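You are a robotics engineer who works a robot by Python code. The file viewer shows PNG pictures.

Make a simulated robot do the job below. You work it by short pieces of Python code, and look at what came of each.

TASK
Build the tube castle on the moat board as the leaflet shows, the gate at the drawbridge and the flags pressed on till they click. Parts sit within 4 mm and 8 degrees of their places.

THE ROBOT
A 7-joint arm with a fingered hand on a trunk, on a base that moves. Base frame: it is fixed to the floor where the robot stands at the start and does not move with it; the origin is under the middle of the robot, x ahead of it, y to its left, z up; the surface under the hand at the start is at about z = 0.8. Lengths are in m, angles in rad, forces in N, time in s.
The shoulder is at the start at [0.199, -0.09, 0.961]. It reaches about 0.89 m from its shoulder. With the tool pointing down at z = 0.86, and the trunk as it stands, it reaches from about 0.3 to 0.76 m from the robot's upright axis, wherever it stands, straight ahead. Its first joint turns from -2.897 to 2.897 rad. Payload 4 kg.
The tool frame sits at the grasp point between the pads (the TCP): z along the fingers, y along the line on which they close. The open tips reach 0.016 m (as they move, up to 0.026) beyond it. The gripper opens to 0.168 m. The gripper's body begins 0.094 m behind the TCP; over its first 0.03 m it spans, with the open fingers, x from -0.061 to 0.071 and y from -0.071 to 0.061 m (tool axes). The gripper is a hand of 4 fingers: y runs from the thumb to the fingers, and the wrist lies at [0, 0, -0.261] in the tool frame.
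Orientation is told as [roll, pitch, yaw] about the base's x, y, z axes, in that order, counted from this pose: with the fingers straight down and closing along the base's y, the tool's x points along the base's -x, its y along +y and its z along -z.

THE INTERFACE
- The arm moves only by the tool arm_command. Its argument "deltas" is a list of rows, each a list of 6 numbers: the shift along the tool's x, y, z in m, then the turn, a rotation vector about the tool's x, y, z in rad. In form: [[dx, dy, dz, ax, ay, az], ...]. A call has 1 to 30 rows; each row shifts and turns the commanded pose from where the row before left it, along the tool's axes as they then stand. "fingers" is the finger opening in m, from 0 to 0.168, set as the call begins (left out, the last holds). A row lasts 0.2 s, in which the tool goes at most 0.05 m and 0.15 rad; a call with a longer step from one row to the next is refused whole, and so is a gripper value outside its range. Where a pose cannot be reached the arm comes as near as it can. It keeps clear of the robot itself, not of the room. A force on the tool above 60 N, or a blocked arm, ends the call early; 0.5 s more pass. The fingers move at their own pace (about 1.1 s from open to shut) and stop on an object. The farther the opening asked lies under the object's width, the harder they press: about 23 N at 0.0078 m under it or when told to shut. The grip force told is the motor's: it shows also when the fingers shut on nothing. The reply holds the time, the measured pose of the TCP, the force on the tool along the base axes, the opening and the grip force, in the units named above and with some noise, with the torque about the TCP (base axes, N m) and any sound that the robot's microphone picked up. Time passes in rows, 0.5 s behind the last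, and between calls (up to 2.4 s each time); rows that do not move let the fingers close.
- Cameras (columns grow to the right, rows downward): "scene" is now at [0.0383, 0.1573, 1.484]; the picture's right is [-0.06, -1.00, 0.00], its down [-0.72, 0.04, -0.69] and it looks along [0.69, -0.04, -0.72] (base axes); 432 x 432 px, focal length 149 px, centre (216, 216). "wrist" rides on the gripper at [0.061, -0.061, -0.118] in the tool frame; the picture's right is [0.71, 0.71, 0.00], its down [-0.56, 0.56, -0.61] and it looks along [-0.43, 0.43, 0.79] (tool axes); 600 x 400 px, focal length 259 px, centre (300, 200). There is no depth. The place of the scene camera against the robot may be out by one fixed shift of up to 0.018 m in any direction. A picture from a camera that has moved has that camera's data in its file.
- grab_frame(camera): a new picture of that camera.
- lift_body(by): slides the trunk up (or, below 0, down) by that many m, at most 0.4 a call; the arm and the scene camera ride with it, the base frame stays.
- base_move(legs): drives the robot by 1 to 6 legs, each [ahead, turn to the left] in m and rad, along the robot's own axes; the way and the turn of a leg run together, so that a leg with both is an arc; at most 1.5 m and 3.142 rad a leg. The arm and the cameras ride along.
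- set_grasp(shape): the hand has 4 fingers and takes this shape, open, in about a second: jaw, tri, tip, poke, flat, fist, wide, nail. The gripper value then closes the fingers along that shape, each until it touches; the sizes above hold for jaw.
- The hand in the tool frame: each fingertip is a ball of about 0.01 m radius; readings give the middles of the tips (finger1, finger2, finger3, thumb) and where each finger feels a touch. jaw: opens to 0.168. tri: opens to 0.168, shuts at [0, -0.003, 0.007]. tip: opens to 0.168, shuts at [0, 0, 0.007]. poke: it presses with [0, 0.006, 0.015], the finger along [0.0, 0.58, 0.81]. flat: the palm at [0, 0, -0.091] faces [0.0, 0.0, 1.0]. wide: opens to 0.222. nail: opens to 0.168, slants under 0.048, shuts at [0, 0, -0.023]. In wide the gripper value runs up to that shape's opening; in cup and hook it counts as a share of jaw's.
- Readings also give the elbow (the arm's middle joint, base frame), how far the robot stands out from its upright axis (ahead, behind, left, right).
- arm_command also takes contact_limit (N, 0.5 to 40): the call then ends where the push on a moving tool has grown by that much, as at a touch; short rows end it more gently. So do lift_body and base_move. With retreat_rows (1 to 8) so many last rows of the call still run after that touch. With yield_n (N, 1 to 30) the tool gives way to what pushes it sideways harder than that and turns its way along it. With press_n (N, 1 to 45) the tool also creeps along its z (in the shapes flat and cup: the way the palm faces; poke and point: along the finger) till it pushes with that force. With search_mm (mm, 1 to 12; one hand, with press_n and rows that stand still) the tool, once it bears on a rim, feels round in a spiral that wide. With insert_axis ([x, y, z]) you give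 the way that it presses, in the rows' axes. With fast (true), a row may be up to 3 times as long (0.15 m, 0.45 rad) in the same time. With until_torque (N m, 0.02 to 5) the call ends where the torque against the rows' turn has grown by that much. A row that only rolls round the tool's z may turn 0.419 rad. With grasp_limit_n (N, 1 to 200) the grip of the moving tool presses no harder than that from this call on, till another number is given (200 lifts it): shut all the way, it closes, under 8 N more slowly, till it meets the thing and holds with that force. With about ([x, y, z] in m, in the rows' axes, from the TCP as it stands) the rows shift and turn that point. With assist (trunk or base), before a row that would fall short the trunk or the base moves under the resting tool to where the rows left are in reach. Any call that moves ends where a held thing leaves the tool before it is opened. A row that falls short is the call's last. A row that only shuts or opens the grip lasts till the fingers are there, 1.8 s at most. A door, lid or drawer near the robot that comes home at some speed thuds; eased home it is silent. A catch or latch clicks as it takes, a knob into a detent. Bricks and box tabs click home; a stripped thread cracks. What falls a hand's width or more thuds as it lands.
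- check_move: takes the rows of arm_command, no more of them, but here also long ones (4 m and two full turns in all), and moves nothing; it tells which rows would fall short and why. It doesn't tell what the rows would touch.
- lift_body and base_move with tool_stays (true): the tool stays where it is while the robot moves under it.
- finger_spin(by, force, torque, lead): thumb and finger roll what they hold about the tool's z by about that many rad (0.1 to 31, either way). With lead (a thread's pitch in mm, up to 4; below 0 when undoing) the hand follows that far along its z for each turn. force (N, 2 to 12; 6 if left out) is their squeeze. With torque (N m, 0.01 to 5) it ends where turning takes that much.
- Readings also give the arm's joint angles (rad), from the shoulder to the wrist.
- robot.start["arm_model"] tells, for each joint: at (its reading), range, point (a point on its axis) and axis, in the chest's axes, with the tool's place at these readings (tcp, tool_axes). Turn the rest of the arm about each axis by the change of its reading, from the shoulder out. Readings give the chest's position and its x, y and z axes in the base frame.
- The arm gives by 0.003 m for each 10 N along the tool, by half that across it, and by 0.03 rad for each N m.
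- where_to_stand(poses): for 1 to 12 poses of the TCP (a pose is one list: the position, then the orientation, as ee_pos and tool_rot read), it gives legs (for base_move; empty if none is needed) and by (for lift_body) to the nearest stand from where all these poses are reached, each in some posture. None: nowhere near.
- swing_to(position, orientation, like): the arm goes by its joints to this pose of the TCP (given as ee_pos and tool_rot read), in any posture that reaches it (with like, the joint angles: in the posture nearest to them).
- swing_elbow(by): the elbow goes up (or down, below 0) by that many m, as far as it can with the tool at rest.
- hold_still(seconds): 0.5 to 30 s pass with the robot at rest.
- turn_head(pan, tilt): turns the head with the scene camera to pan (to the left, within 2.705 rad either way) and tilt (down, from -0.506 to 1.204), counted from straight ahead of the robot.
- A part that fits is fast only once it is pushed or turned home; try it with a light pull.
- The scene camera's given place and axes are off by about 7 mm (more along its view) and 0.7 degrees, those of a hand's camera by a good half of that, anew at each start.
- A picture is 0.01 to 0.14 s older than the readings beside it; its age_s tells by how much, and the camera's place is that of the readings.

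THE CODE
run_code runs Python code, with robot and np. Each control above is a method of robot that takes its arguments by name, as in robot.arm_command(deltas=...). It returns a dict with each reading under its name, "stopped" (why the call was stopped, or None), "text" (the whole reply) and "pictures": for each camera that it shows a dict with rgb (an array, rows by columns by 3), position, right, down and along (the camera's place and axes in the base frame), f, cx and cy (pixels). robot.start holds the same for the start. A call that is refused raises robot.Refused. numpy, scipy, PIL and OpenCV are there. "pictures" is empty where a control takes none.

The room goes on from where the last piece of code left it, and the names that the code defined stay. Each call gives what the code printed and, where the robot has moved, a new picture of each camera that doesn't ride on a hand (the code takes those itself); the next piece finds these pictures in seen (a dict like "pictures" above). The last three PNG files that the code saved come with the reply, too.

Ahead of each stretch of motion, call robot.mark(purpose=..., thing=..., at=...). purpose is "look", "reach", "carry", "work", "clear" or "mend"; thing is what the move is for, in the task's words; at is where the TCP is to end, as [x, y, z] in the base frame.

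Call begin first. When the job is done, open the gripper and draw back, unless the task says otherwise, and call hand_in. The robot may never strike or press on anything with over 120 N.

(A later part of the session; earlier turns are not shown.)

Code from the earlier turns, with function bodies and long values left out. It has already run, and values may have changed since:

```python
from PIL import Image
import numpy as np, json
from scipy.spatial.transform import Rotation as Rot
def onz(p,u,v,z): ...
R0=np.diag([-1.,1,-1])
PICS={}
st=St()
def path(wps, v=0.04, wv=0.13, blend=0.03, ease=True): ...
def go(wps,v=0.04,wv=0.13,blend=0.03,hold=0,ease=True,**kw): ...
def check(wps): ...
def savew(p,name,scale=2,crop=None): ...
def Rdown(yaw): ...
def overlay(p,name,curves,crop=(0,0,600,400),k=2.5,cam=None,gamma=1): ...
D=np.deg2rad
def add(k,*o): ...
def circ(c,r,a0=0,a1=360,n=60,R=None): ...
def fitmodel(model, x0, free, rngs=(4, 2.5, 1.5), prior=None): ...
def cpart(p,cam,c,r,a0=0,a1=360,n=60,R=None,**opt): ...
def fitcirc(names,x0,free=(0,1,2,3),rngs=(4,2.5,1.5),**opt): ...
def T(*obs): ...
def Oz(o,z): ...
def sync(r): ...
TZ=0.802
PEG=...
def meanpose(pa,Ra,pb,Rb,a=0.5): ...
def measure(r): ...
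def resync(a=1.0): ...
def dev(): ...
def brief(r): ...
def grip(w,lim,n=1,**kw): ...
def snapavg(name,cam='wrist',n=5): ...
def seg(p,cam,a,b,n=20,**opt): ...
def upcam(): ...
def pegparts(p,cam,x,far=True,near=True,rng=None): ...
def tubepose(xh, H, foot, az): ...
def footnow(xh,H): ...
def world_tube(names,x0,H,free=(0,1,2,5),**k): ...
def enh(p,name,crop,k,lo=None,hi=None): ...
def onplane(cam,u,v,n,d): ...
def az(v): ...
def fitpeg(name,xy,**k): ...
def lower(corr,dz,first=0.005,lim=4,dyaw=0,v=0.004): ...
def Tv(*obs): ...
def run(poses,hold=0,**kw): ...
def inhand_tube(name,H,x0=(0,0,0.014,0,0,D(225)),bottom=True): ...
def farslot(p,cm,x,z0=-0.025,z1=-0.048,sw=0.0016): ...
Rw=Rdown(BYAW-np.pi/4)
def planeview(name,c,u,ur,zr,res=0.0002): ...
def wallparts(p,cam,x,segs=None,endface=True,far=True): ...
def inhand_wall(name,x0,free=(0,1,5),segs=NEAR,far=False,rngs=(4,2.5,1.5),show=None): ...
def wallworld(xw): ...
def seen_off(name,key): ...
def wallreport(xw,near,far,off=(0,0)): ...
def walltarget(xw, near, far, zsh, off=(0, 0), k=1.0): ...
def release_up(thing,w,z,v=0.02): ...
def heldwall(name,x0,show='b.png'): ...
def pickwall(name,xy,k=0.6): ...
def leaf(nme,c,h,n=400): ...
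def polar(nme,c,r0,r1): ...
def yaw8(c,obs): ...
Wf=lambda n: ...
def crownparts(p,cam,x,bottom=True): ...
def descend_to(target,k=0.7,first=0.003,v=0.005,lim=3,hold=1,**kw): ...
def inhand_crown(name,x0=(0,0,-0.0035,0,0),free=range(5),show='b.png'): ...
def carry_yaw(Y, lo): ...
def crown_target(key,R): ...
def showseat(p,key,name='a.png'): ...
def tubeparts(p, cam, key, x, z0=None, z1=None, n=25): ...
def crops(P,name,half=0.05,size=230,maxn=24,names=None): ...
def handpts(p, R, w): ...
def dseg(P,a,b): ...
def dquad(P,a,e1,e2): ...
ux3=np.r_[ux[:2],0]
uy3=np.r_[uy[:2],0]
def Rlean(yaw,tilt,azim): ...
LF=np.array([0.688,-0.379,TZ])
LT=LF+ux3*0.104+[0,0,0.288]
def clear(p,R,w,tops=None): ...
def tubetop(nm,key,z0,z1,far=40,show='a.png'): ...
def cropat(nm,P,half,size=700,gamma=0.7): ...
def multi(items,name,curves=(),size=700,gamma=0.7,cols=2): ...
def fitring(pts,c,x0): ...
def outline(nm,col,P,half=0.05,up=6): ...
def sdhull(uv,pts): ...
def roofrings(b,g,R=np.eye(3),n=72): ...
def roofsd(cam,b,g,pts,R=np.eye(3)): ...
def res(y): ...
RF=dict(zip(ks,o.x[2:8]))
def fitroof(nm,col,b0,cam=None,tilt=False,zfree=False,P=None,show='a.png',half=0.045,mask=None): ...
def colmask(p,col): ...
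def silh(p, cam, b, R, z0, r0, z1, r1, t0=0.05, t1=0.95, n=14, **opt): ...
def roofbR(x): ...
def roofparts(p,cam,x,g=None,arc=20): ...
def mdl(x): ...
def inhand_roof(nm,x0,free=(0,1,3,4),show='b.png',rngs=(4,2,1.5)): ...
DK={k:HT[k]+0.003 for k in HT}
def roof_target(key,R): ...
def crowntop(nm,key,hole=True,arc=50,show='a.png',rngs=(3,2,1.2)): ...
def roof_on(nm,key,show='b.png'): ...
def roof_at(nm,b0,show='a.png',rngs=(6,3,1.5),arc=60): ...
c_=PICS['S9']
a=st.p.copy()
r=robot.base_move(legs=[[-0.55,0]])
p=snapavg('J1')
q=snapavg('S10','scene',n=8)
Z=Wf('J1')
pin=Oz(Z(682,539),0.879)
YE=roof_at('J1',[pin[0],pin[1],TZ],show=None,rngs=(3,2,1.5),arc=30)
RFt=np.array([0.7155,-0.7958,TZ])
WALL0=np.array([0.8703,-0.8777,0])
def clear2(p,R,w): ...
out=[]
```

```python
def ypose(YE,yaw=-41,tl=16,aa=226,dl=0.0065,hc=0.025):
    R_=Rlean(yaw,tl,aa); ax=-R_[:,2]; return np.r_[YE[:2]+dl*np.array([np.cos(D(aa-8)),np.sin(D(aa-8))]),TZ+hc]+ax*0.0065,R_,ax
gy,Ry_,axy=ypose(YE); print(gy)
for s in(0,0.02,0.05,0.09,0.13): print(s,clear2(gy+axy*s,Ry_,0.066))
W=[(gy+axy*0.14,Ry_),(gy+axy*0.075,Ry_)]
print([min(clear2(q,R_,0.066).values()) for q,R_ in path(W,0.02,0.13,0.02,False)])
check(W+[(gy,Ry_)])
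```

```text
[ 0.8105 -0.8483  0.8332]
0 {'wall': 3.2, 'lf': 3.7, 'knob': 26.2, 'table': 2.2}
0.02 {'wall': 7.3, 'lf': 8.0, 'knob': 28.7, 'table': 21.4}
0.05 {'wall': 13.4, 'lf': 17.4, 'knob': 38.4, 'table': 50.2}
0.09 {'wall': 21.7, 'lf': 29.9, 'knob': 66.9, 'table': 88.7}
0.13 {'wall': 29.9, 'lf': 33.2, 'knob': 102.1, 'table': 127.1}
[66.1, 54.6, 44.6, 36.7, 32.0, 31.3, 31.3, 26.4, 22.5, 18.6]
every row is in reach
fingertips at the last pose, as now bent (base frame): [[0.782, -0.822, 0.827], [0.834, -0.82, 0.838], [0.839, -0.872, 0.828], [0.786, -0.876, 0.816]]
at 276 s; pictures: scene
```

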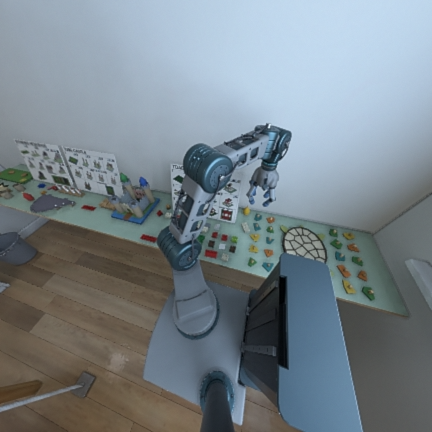

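```python
robot.mark(purpose='reach',thing='yellow roof',at=gy.round(4).tolist())
r=go(W,v=0.03,blend=0.02,hold=2,fingers=0.066)
p=snapavg('J2')
Y2_=roof_at('J2',YE,rngs=(5,3,1.5),arc=60); print(Y2_-YE, st.mp-st.p)
L=[np.linspace(RFt,RFt+LT-LF,80),np.array([WALL0+uy3*t+[0,0,TZ] for t in np.linspace(-0.3,0.15,80)]),np.linspace(RFt,RFt+ux3*0.143,30)]
overlay(p,'c.png',L,k=2.5,gamma=0.8)
```

```text
t 278.5 pos [0.7945, -0.8615, 0.905] rot [0.274, -0.012, -0.719] F [0.3, -0.1, 0.2] T [0.0, 0.03, -0.01] w 0.064 gf 0.0 stop None
    ['mean force: [0.44, -0.08, -0.36]']
   meas-cmd mm [-1.6  1.6 -0.3] [-1.6  0.7 -0.2] mrad [-1.7  3.7 -2.4]
  fit [ 0.8153 -0.8428  0.802   0.      0.    ] n 82 med px 0.18
[-0.0015  0.0002  0.    ] [-0.0016  0.0011 -0.0003]
at 279 s; pictures: scene, a.png, c.png
```

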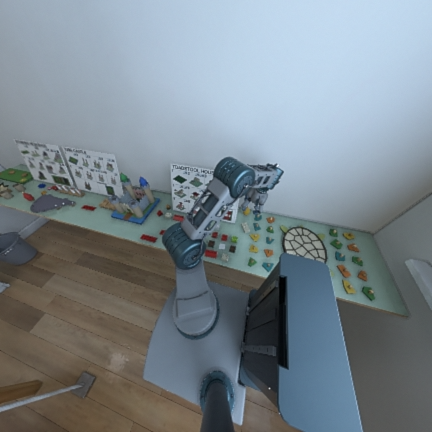

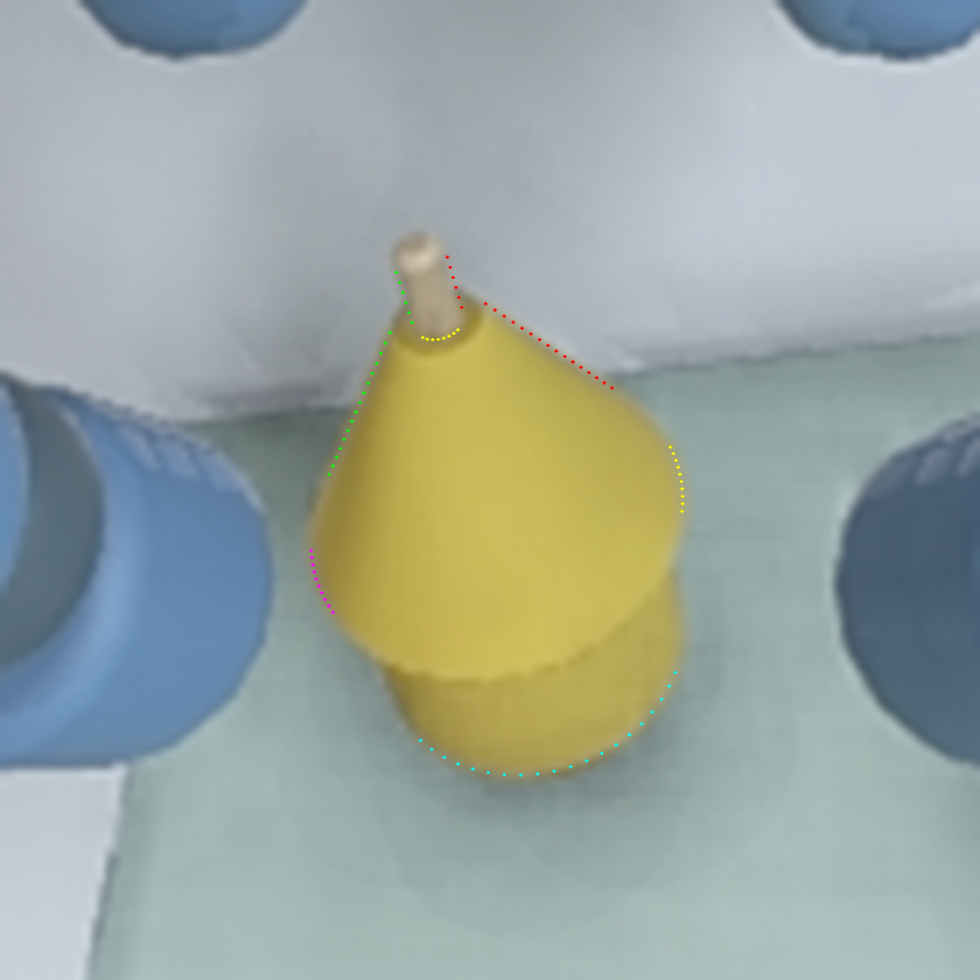

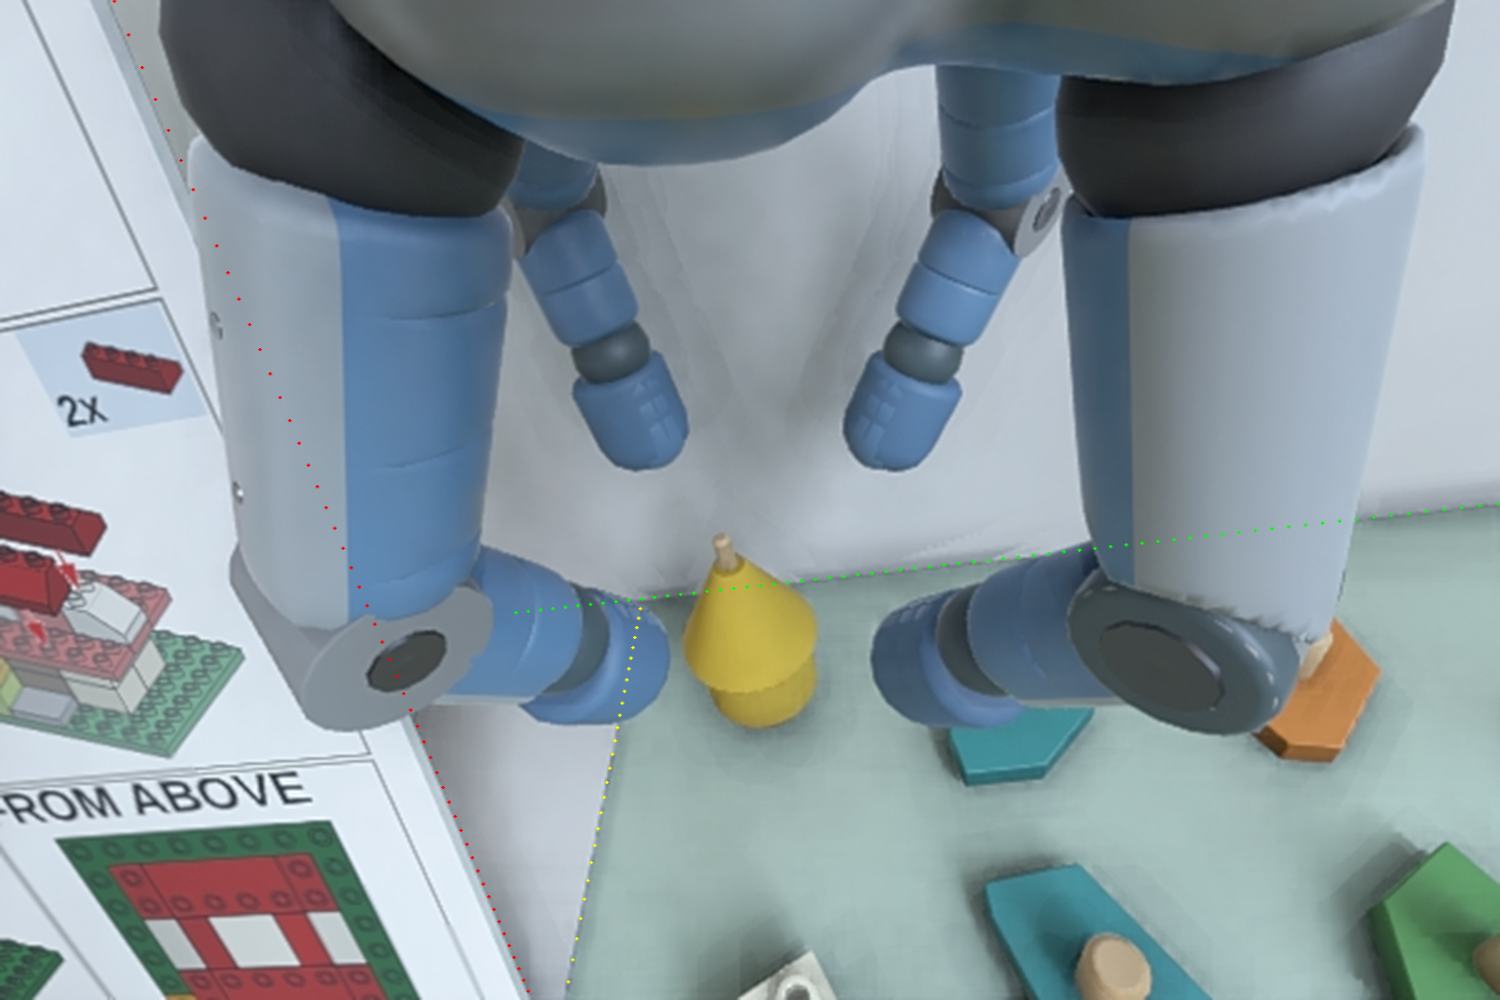

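```python
YE=Y2_.copy(); gy,Ry_,axy=ypose(YE,dl=0.006); e=np.array([-0.0012,0.0003,-0.001])
r=go([(gy-e+axy*0.015,Ry_)],v=0.012,blend=0,contact_limit=3)
p=snapavg('J3'); Y3_=roof_at('J3',YE,rngs=(4,2,1.5),arc=40); print(Y3_-YE, st.mp-(gy+axy*0.015), clear2(st.mp,st.mR,0.065))
tips=st.mp+np.array(r['fingertips'])@st.mR.T; print(np.linalg.norm(tips[:,:2]-Y3_[:2],axis=1),tips[:,2]-TZ)
```

```text
t 281.3 pos [0.8068, -0.8521, 0.8498] rot [0.274, -0.012, -0.721] F [-0.2, 0.4, 0.2] T [0.03, 0.0, 0.01] w 0.064 gf 0.1 stop None
   meas-cmd mm [-0.9 -1.1  1.1] [-2.5  0.  -0.6] mrad [-2.1  4.6 -3.4]
  fit [ 0.8162 -0.8425  0.802   0.      0.    ] n 90 med px 0.37
[0.0009 0.0002 0.    ] [-0.0005 -0.0008  0.0013] {'wall': 8.1, 'lf': 7.0, 'knob': 29.2, 'table': 18.2}
[0.0454 0.0292 0.0428 0.0527] [0.0399 0.0512 0.0407 0.0285]
at 281 s; pictures: scene, a.png
```

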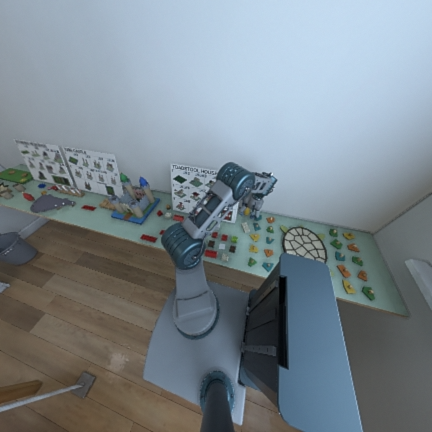

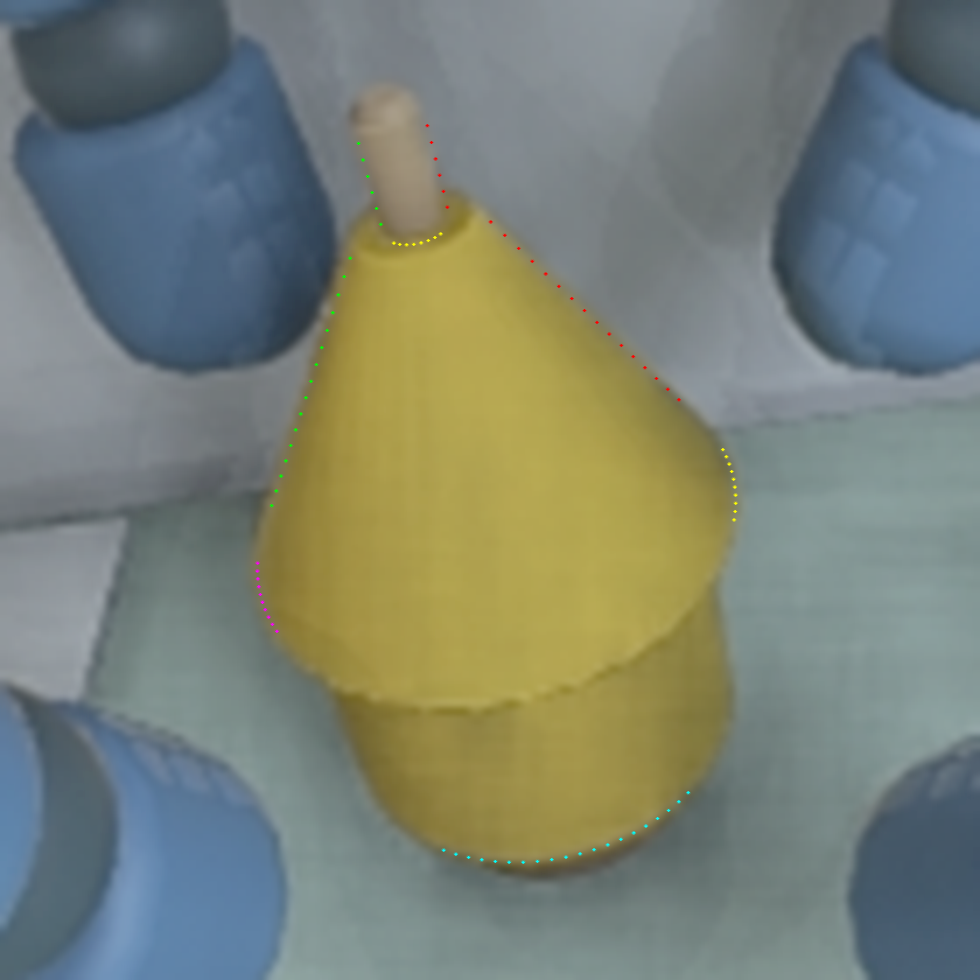

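```python
r=go([(st.p-axy*0.015+[0.0006,0.0006,-0.0015],Ry_)],v=0.005,blend=0,ease=False,contact_limit=2.5)
tips=st.mp+np.array(r['fingertips'])@st.mR.T; print(np.linalg.norm(tips[:,:2]-Y3_[:2],axis=1),tips[:,2]-TZ,clear2(st.mp,st.mR,0.065))
p=snapavg('J4'); Y4_=roof_at('J4',Y3_,rngs=(4,2,1.5),arc=40)
if not r['stopped']:
    r=grip(0.0,7.5)
    p=snapavg('J5'); savew(p,'c.png',2.5); savew(p,'b.png',7,crop=(215,110,370,260))
```

```text
t 282.5 pos [0.8083, -0.8472, 0.8324] rot [0.274, -0.012, -0.721] F [0.7, 0.2, -0.5] T [0.01, -0.01, 0.04] w 0.064 gf 0.1 stop None
   meas-cmd mm [-2.9  0.3 -0.3] [-1.7 -0.6 -0. ] mrad [-2.1  4.2 -3.1]
[0.0449 0.0341 0.0413 0.0479] [0.0235 0.0349 0.0244 0.0122] {'wall': 4.9, 'lf': 2.8, 'knob': 27.9, 'table': 1.8}
  fit [ 0.8153 -0.8426  0.802   0.      0.    ] n 84 med px 0.22
t 284.0 pos [0.8081, -0.8472, 0.8325] rot [0.274, -0.012, -0.721] F [-0.6, 0.4, -0.1] T [-0.01, 0.03, -0.03] w 0.03 gf 7.2 stop None
    ['mean force: [0.15, 0.07, 0.14]', 'touch: [[0.0176, 0.0, 0.0067], [0.0002, 0.0198, 0.0045], [-0.0179, -0.0003, 0.0072], [-0.0001, -0.0189, 0.0078]]']
   meas-cmd mm [-3.1  0.3 -0.2] [-1.8 -0.6  0. ] mrad [-2.2  4.3 -3.2]
    tips [[0.0263, 0.0005, 0.0071], [0.0, 0.0267, 0.0067], [-0.0259, 0.0006, 0.0073], [-0.0003, -0.0249, 0.0068]]
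at 284 s; pictures: scene, a.png, c.png, b.png
```

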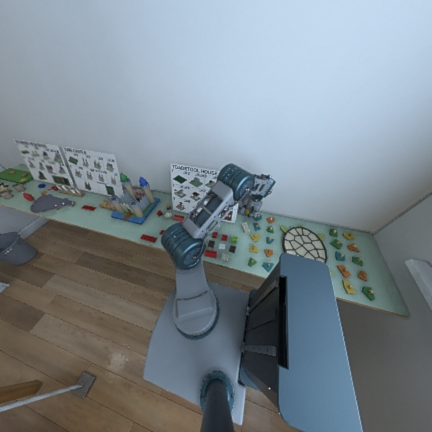

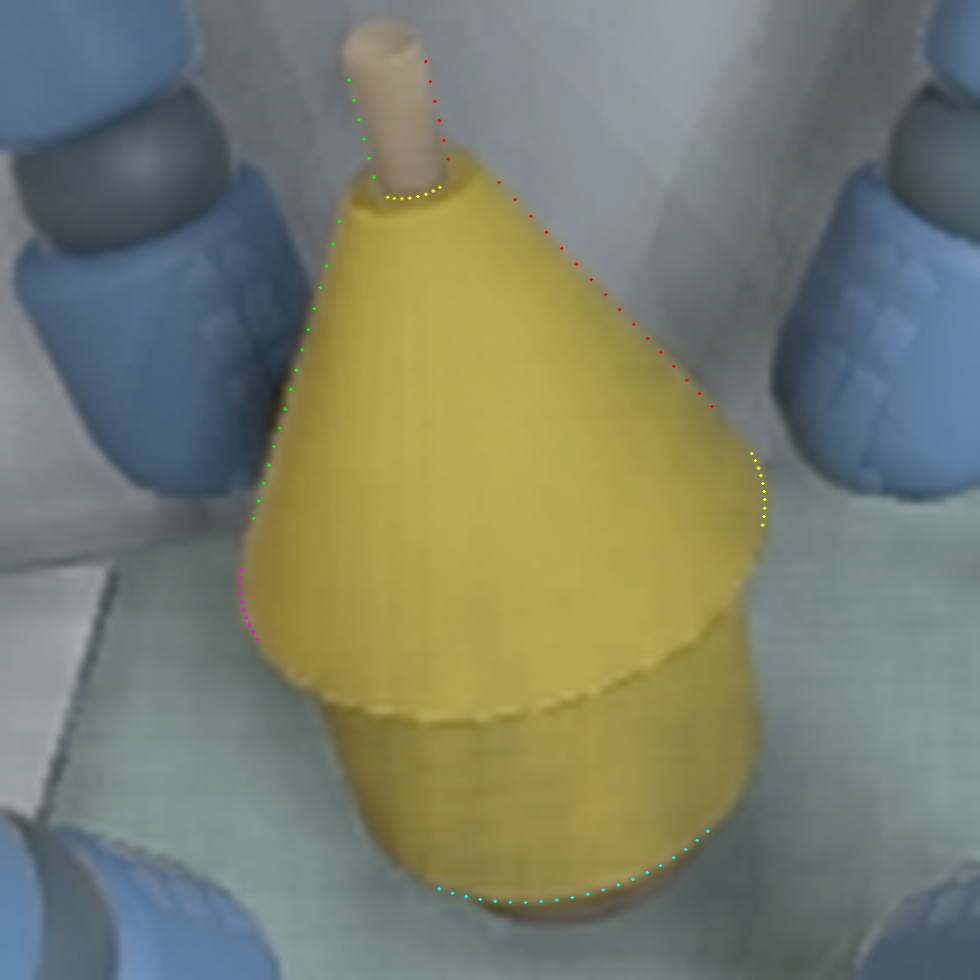

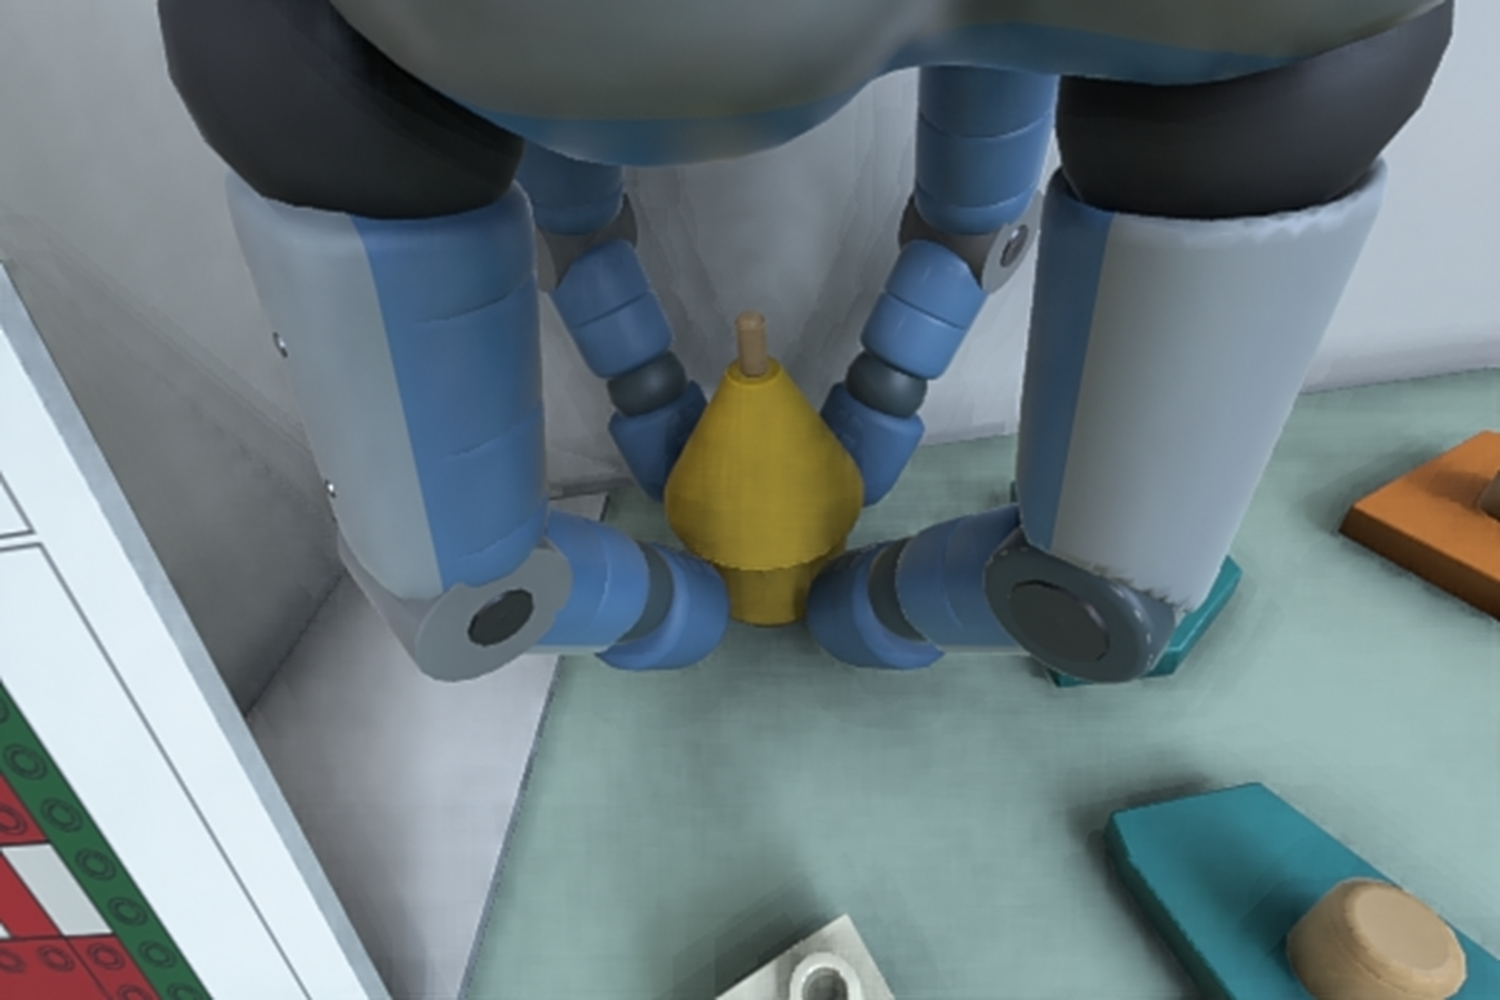

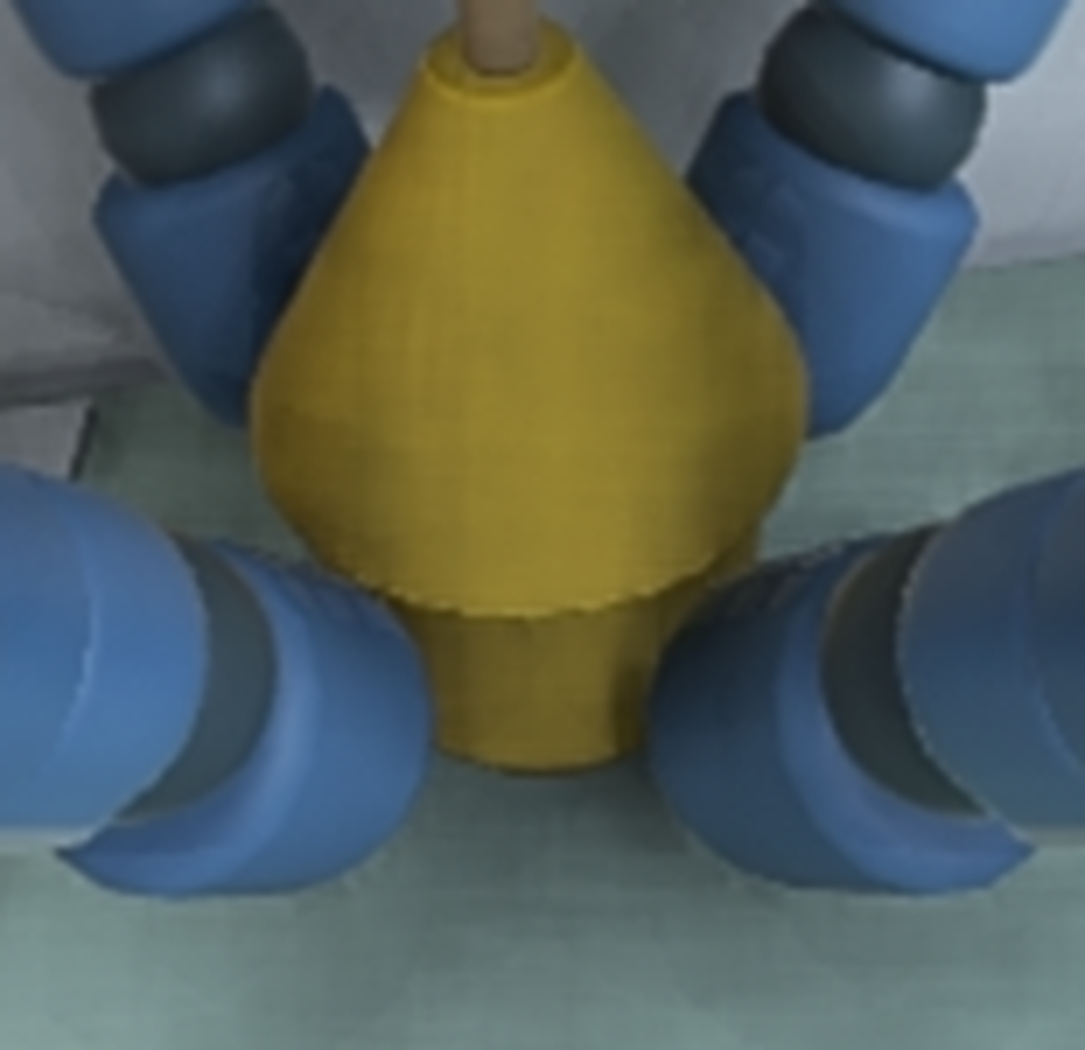

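```python
xr=inhand_roof('J5',[0.0,0.001,-0.029,-0.1,0.0],free=(0,1,2,3,4),rngs=(6,4,3,2,1.5))
print(robot.where_to_stand(poses=[[0.4311,0.6251,0.835,0,0,-0.7],[0.565,-0.2127,0.95,0,0,-1.1],[0.699,-0.2027,1.09,0,0,-0.72],[0.58,0.5,0.86,0,0,-0.72]])['text'])
```

```text
fit [ 0.0002  0.0018 -0.0288 -0.1004  0.0069] n 89 med px 0.12
   stub foot mm [ -0.   -1.2 -28.7] tilt mrad [-100.    7.]
legs: [[0.0, -0.166], [0.9124, 0.0], [0.0, -0.358]]
by: 0.0
at 284 s; pictures: scene, b.png
```

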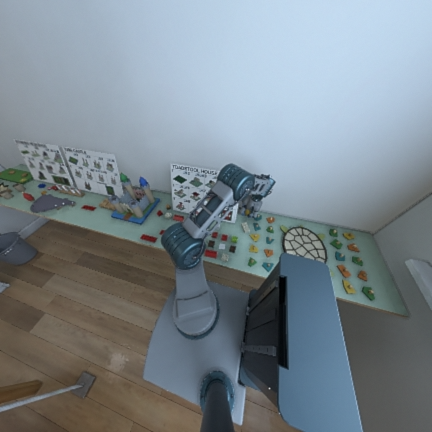

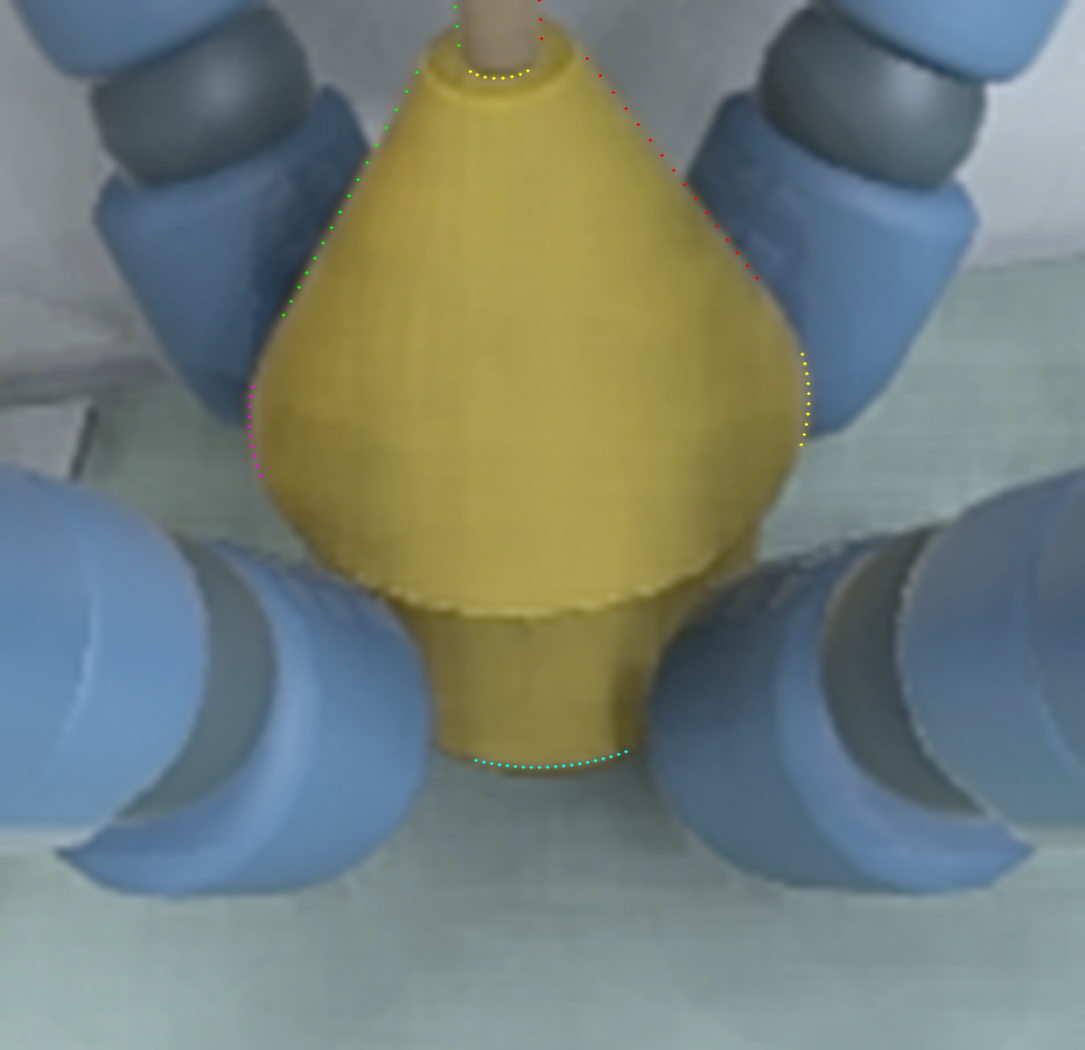

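```python
Ry2=Rdown(D(-63.4))@R0@Rot.from_rotvec([0.045,-0.003,0]).as_matrix()@R0.T
b_,Rr_=roofbR(xr); print('roof axis in world',Ry2@R0@Rr_@[0,0,1])
tg=roof_target('FR',Ry2); print(tg)
robot.mark(purpose='carry',thing='yellow roof',at=tg.round(4).tolist())
hd=1.630; dfw=0.80; fw=np.array([np.cos(hd),np.sin(hd),0])
ride=np.array([tg[0],tg[1]-0.004,1.0])-fw*dfw; print(ride)
a=st.p.copy(); W=[(a+axy*0.05,None),(a+axy*0.12+[-0.01,-0.005,0],None),(ride,Ry2)]
check(W)
r=go(W,v=0.035,blend=0.025)
p=snapavg('J6'); xr=inhand_roof('J6',xr,free=(0,1,2,3,4),rngs=(4,2,1.5))
```

```text
roof axis in world [0.0513 0.0213 0.9985]
[ 0.5648 -0.2127  0.9423]
[ 0.6121 -1.0153  1.    ]
every row is in reach
fingertips at the last pose, as now bent (base frame): [[0.599, -0.993, 0.994], [0.635, -1.004, 0.995], [0.623, -1.039, 0.994], [0.589, -1.027, 0.993]]
t 286.7 pos [0.612, -1.0146, 1.0017] rot [0.045, -0.002, -1.108] F [-0.3, -0.3, -0.4] T [0.0, -0.01, -0.02] w 0.0314 gf 7.3 stop None
    ['touch: [[0.0179, -0.0003, 0.0071], [-0.0002, 0.0191, 0.0053], [-0.0187, -0.0001, 0.0069], [0.0005, -0.0184, 0.0068]]']
   meas-cmd mm [-0.1  0.7  1.7] [-0.1  1.8  1.8] mrad [ 0.7 -0.2 -1.3]
  fit [-0.0001  0.0012 -0.0277 -0.0932  0.0238] n 92 med px 0.23
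   stub foot mm [ -0.8  -1.6 -27.6] tilt mrad [-93.  24.]
at 287 s; pictures: scene, b.png
```

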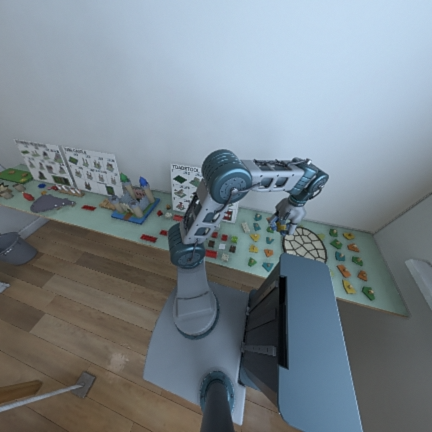

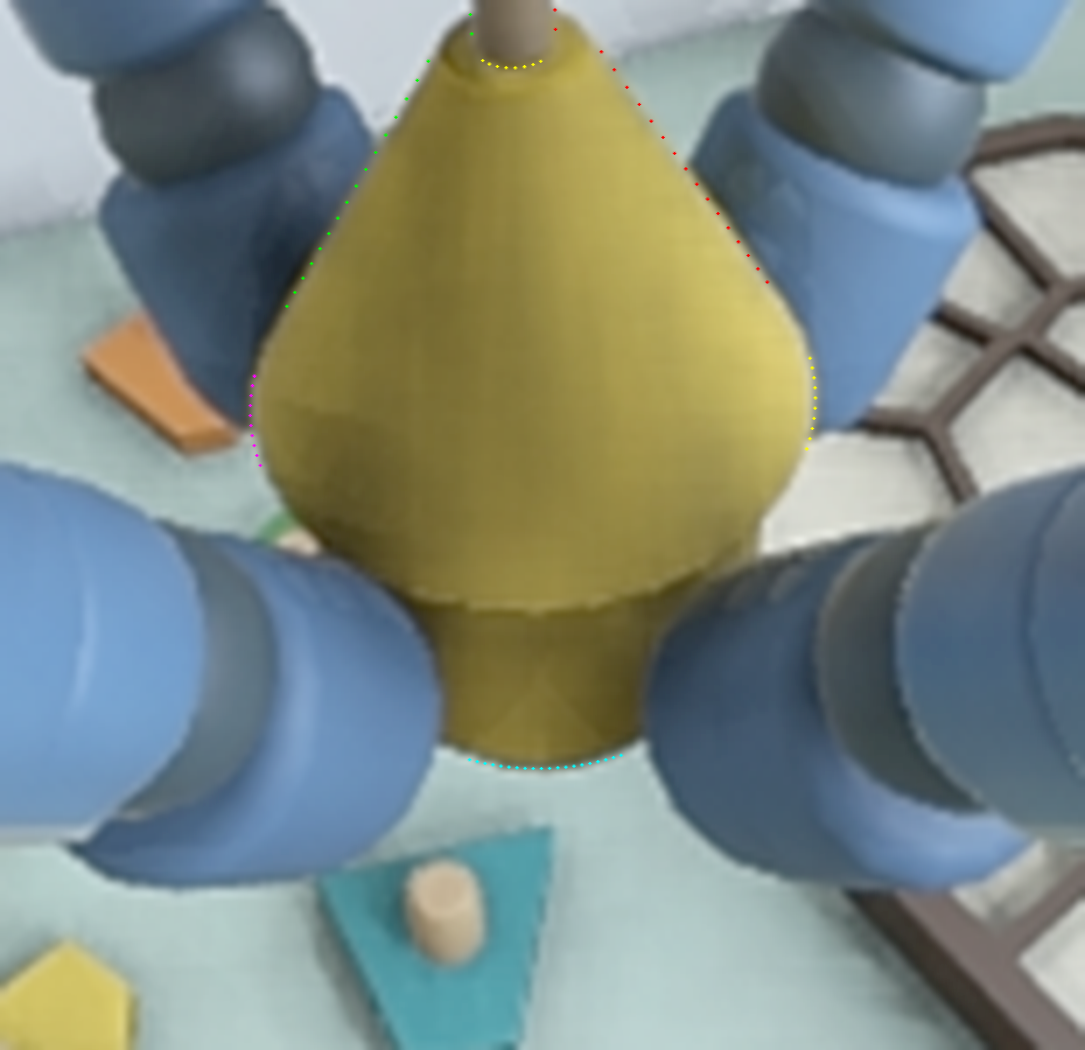

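```python
r=robot.base_move(legs=[[dfw,0]]); measure(r); resync(); print(r['text'])
p=snapavg('J7'); savew(p,'c.png',2.5)
xr=inhand_roof('J7',xr,free=(0,1,2,3,4),rngs=(3,2,1.5),show=None)
overlay(p,'a.png',[circ([*PEG['FR'],DK['FR']+z],0.026) for z in(0.008,-0.017)]+[circ([*PEG['FR'],DK['FR']],0.013)],crop=(210,40,380,210),k=7,gamma=0.7)
print(roof_target('FR',st.mR)-st.mp)
```

```text
t: 291.0
ee_pos: [0.5634, -0.2263, 1.0015]
tool_rot: [0.043, -0.001, -1.108]
wrist_force: [-0.9, -0.1, -0.1]
ft_torque: [0.04, 0.0, 0.0]
gripper_width: 0.0313
gripper_force: 7.5
shape: jaw
fingertips: [[0.0245, 0.0001, 0.0066], [-0.0002, 0.0257, 0.0072], [-0.0246, -0.0007, 0.0069], [-0.0003, -0.0249, 0.0068]]
touch: [[0.0181, -0.0008, 0.007], [0.0008, 0.0195, 0.0064], [-0.0181, -0.0005, 0.0067], [-0.0004, -0.0182, 0.0074]]
joint angles: [1.089, 1.457, 0.368, 1.569, -0.113, 1.192, -1.271]
elbow: [0.3741, -0.0143, 1.3304]
trunk travel left (down, up): [-0.583, 0.007]
robot x, y, heading: [0.1604, -0.0578, 1.629]
stands out: [0.263, 0.265, 0.267, 0.465]
chest position: [0.1577, -0.0592, 1.0979]
chest axes: [[-0.0625, 0.998, 0.0006], [-0.998, -0.0625, 0.0001], [0.0001, -0.0006, 1.0]]
head pan, tilt: [-1.299, 0.85]
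  fit [-0.0003  0.0012 -0.0276 -0.0965  0.0109] n 90 med px 0.2
   stub foot mm [ -0.6  -1.7 -27.5] tilt mrad [-97.  11.]
[ 0.0017  0.0129 -0.0596]
at 291 s; pictures: scene, c.png, a.png
```

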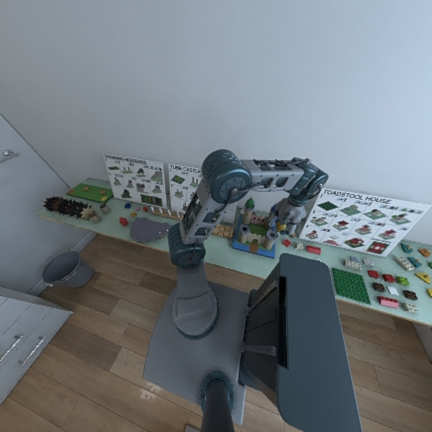

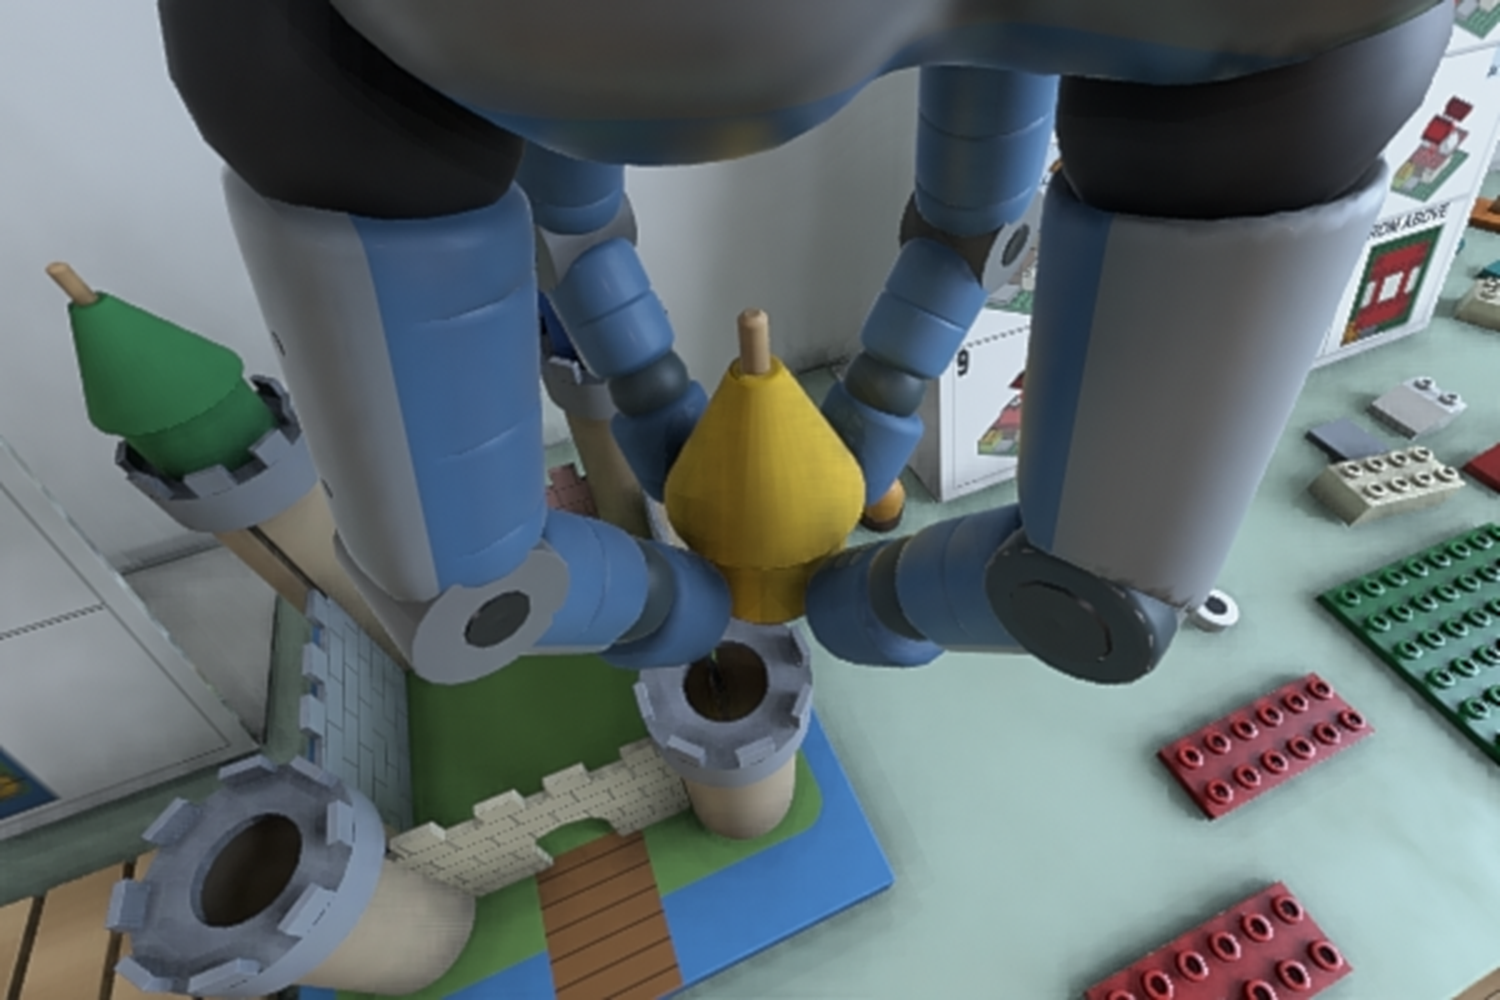

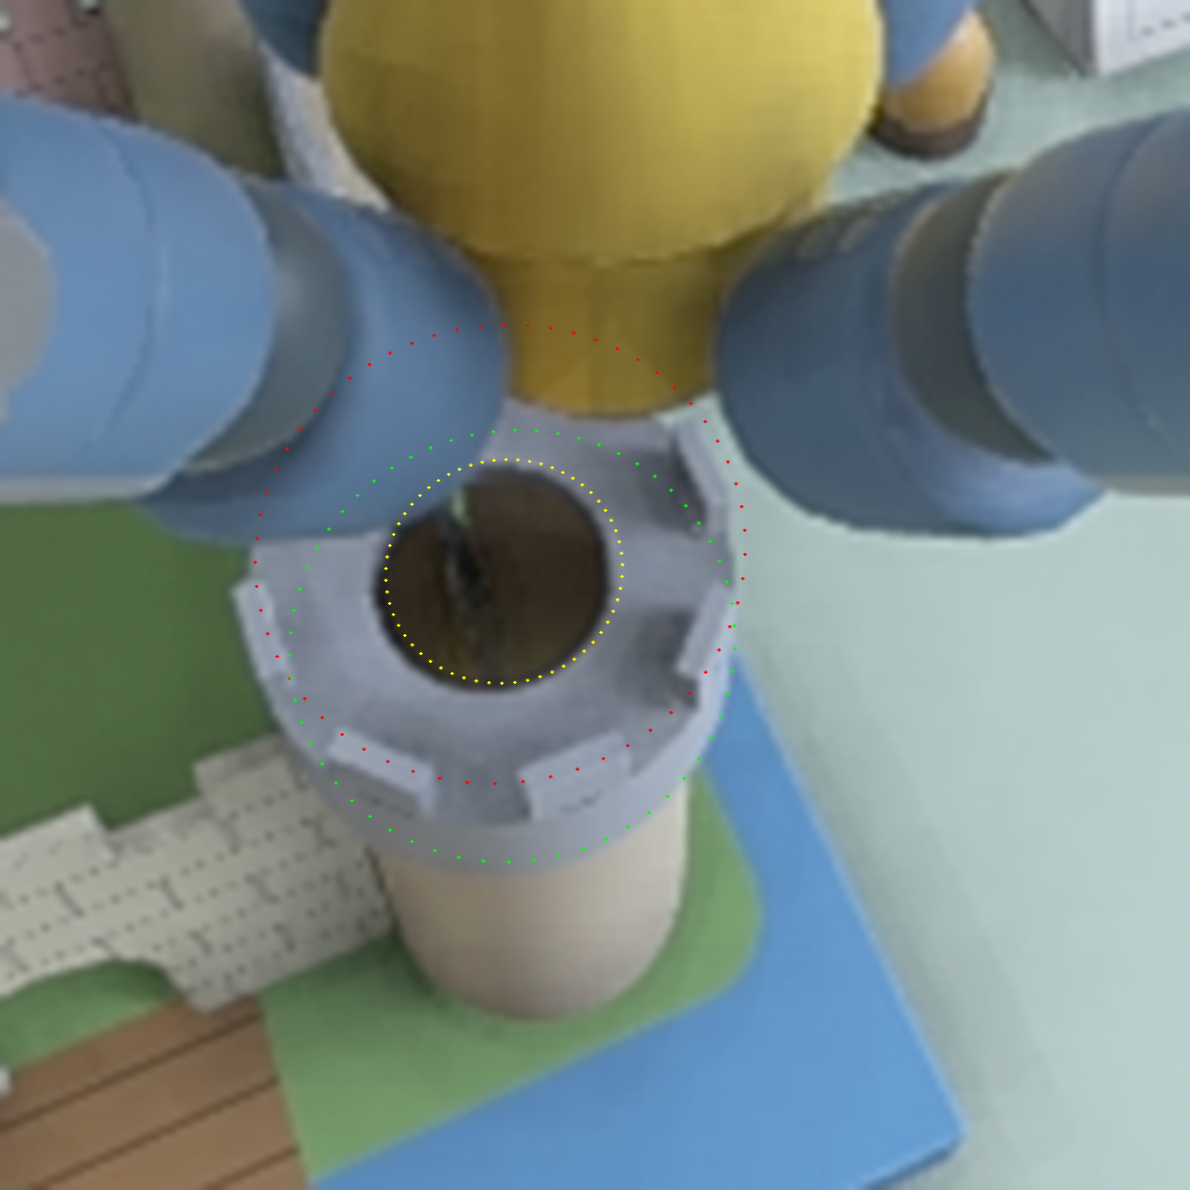

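```python
x=fitcirc(['J7'],[*PEG['FR'],DK['FR'],0.013],free=(0,1),rngs=(4,2,1.5)); s=x[:2]-PEG['FR']; print(s)
tg=roof_target('FR',st.mR)+np.r_[s,0]
r=go([([tg[0],tg[1],0.982],None),([tg[0],tg[1],tg[2]+0.024],None)],v=0.015,blend=0.008,hold=2)
p=snapavg('J8'); xr=inhand_roof('J8',xr,free=(0,1,2,3,4),rngs=(2,1.5),show=None)
s=crowntop('J8','FR',show='b.png',rngs=(4,3,2,1.2)); d=roof_target('FR',st.mR)-st.mp+np.r_[s,0]; print(d, st.mp-st.p)
assert np.linalg.norm(d[:2])<0.006
r=go([(st.p+[d[0]*0.85,d[1]*0.85,-0.002],None),(st.p+[d[0]*0.85,d[1]*0.85,d[2]+0.0145],None)],v=0.004,blend=0,ease=False,contact_limit=3)
p=snapavg('J9'); s=crowntop('J9','FR',hole=False,arc=35,rngs=(4,3,2,1.2)); d=roof_target('FR',st.mR)-st.mp+np.r_[s,0]; print(d, st.mp-st.p)
```

```text
fit [ 0.5644 -0.2112  0.925   0.013 ] n 55 med px 0.16
[-0.0005  0.0015]
t 292.2 pos [0.5634, -0.2112, 0.9649] rot [0.04, 0.0, -1.107] F [0.9, -0.4, -0.2] T [0.02, -0.01, 0.0] w 0.0313 gf 7.3 stop None
    ['mean force: [-0.5, -0.1, -0.02]', 'touch: [[0.018, -0.0001, 0.0065], [0.0002, 0.0189, 0.0067], [-0.018, -0.0002, 0.007], [0.0003, -0.0181, 0.0063]]']
   meas-cmd mm [-1.7  0.3 -0.2] [-0.5  1.6 -1. ] mrad [0.1 1.5 1.7]
  fit [-0.0002  0.0013 -0.0276 -0.0944  0.0085] n 92 med px 0.14
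   stub foot mm [ -0.5  -1.6 -27.5] tilt mrad [-94.   9.]
  fit [ 0.5637 -0.2112] n 67 med px 0.28
  seen-known [-1.2  1.5]
[ 0.0003 -0.001  -0.0234] [-0.0011  0.001  -0.0006]
t 293.2 pos [0.5659, -0.2113, 0.9546] rot [0.04, 0.0, -1.107] F [0.5, -0.8, -0.3] T [-0.02, 0.02, 0.0] w 0.0313 gf 7.6 stop None
    ['touch: [[0.0178, -0.0004, 0.0062], [-0.0002, 0.0192, 0.0058], [-0.0179, 0.0001, 0.0059], [0.0005, -0.0177, 0.0065]]']
   meas-cmd mm [ 0.5  1.  -1.6] [ 0.3  1.7 -0.2] mrad [-0.1  1.   1.5]
  fit [ 0.5634 -0.2112] n 48 med px 0.32
  seen-known [-1.5  1.5]
[-0.0018 -0.0005 -0.0142] [ 0.0004  0.0013 -0.0009]
at 293 s; pictures: scene, b.png, a.png
```

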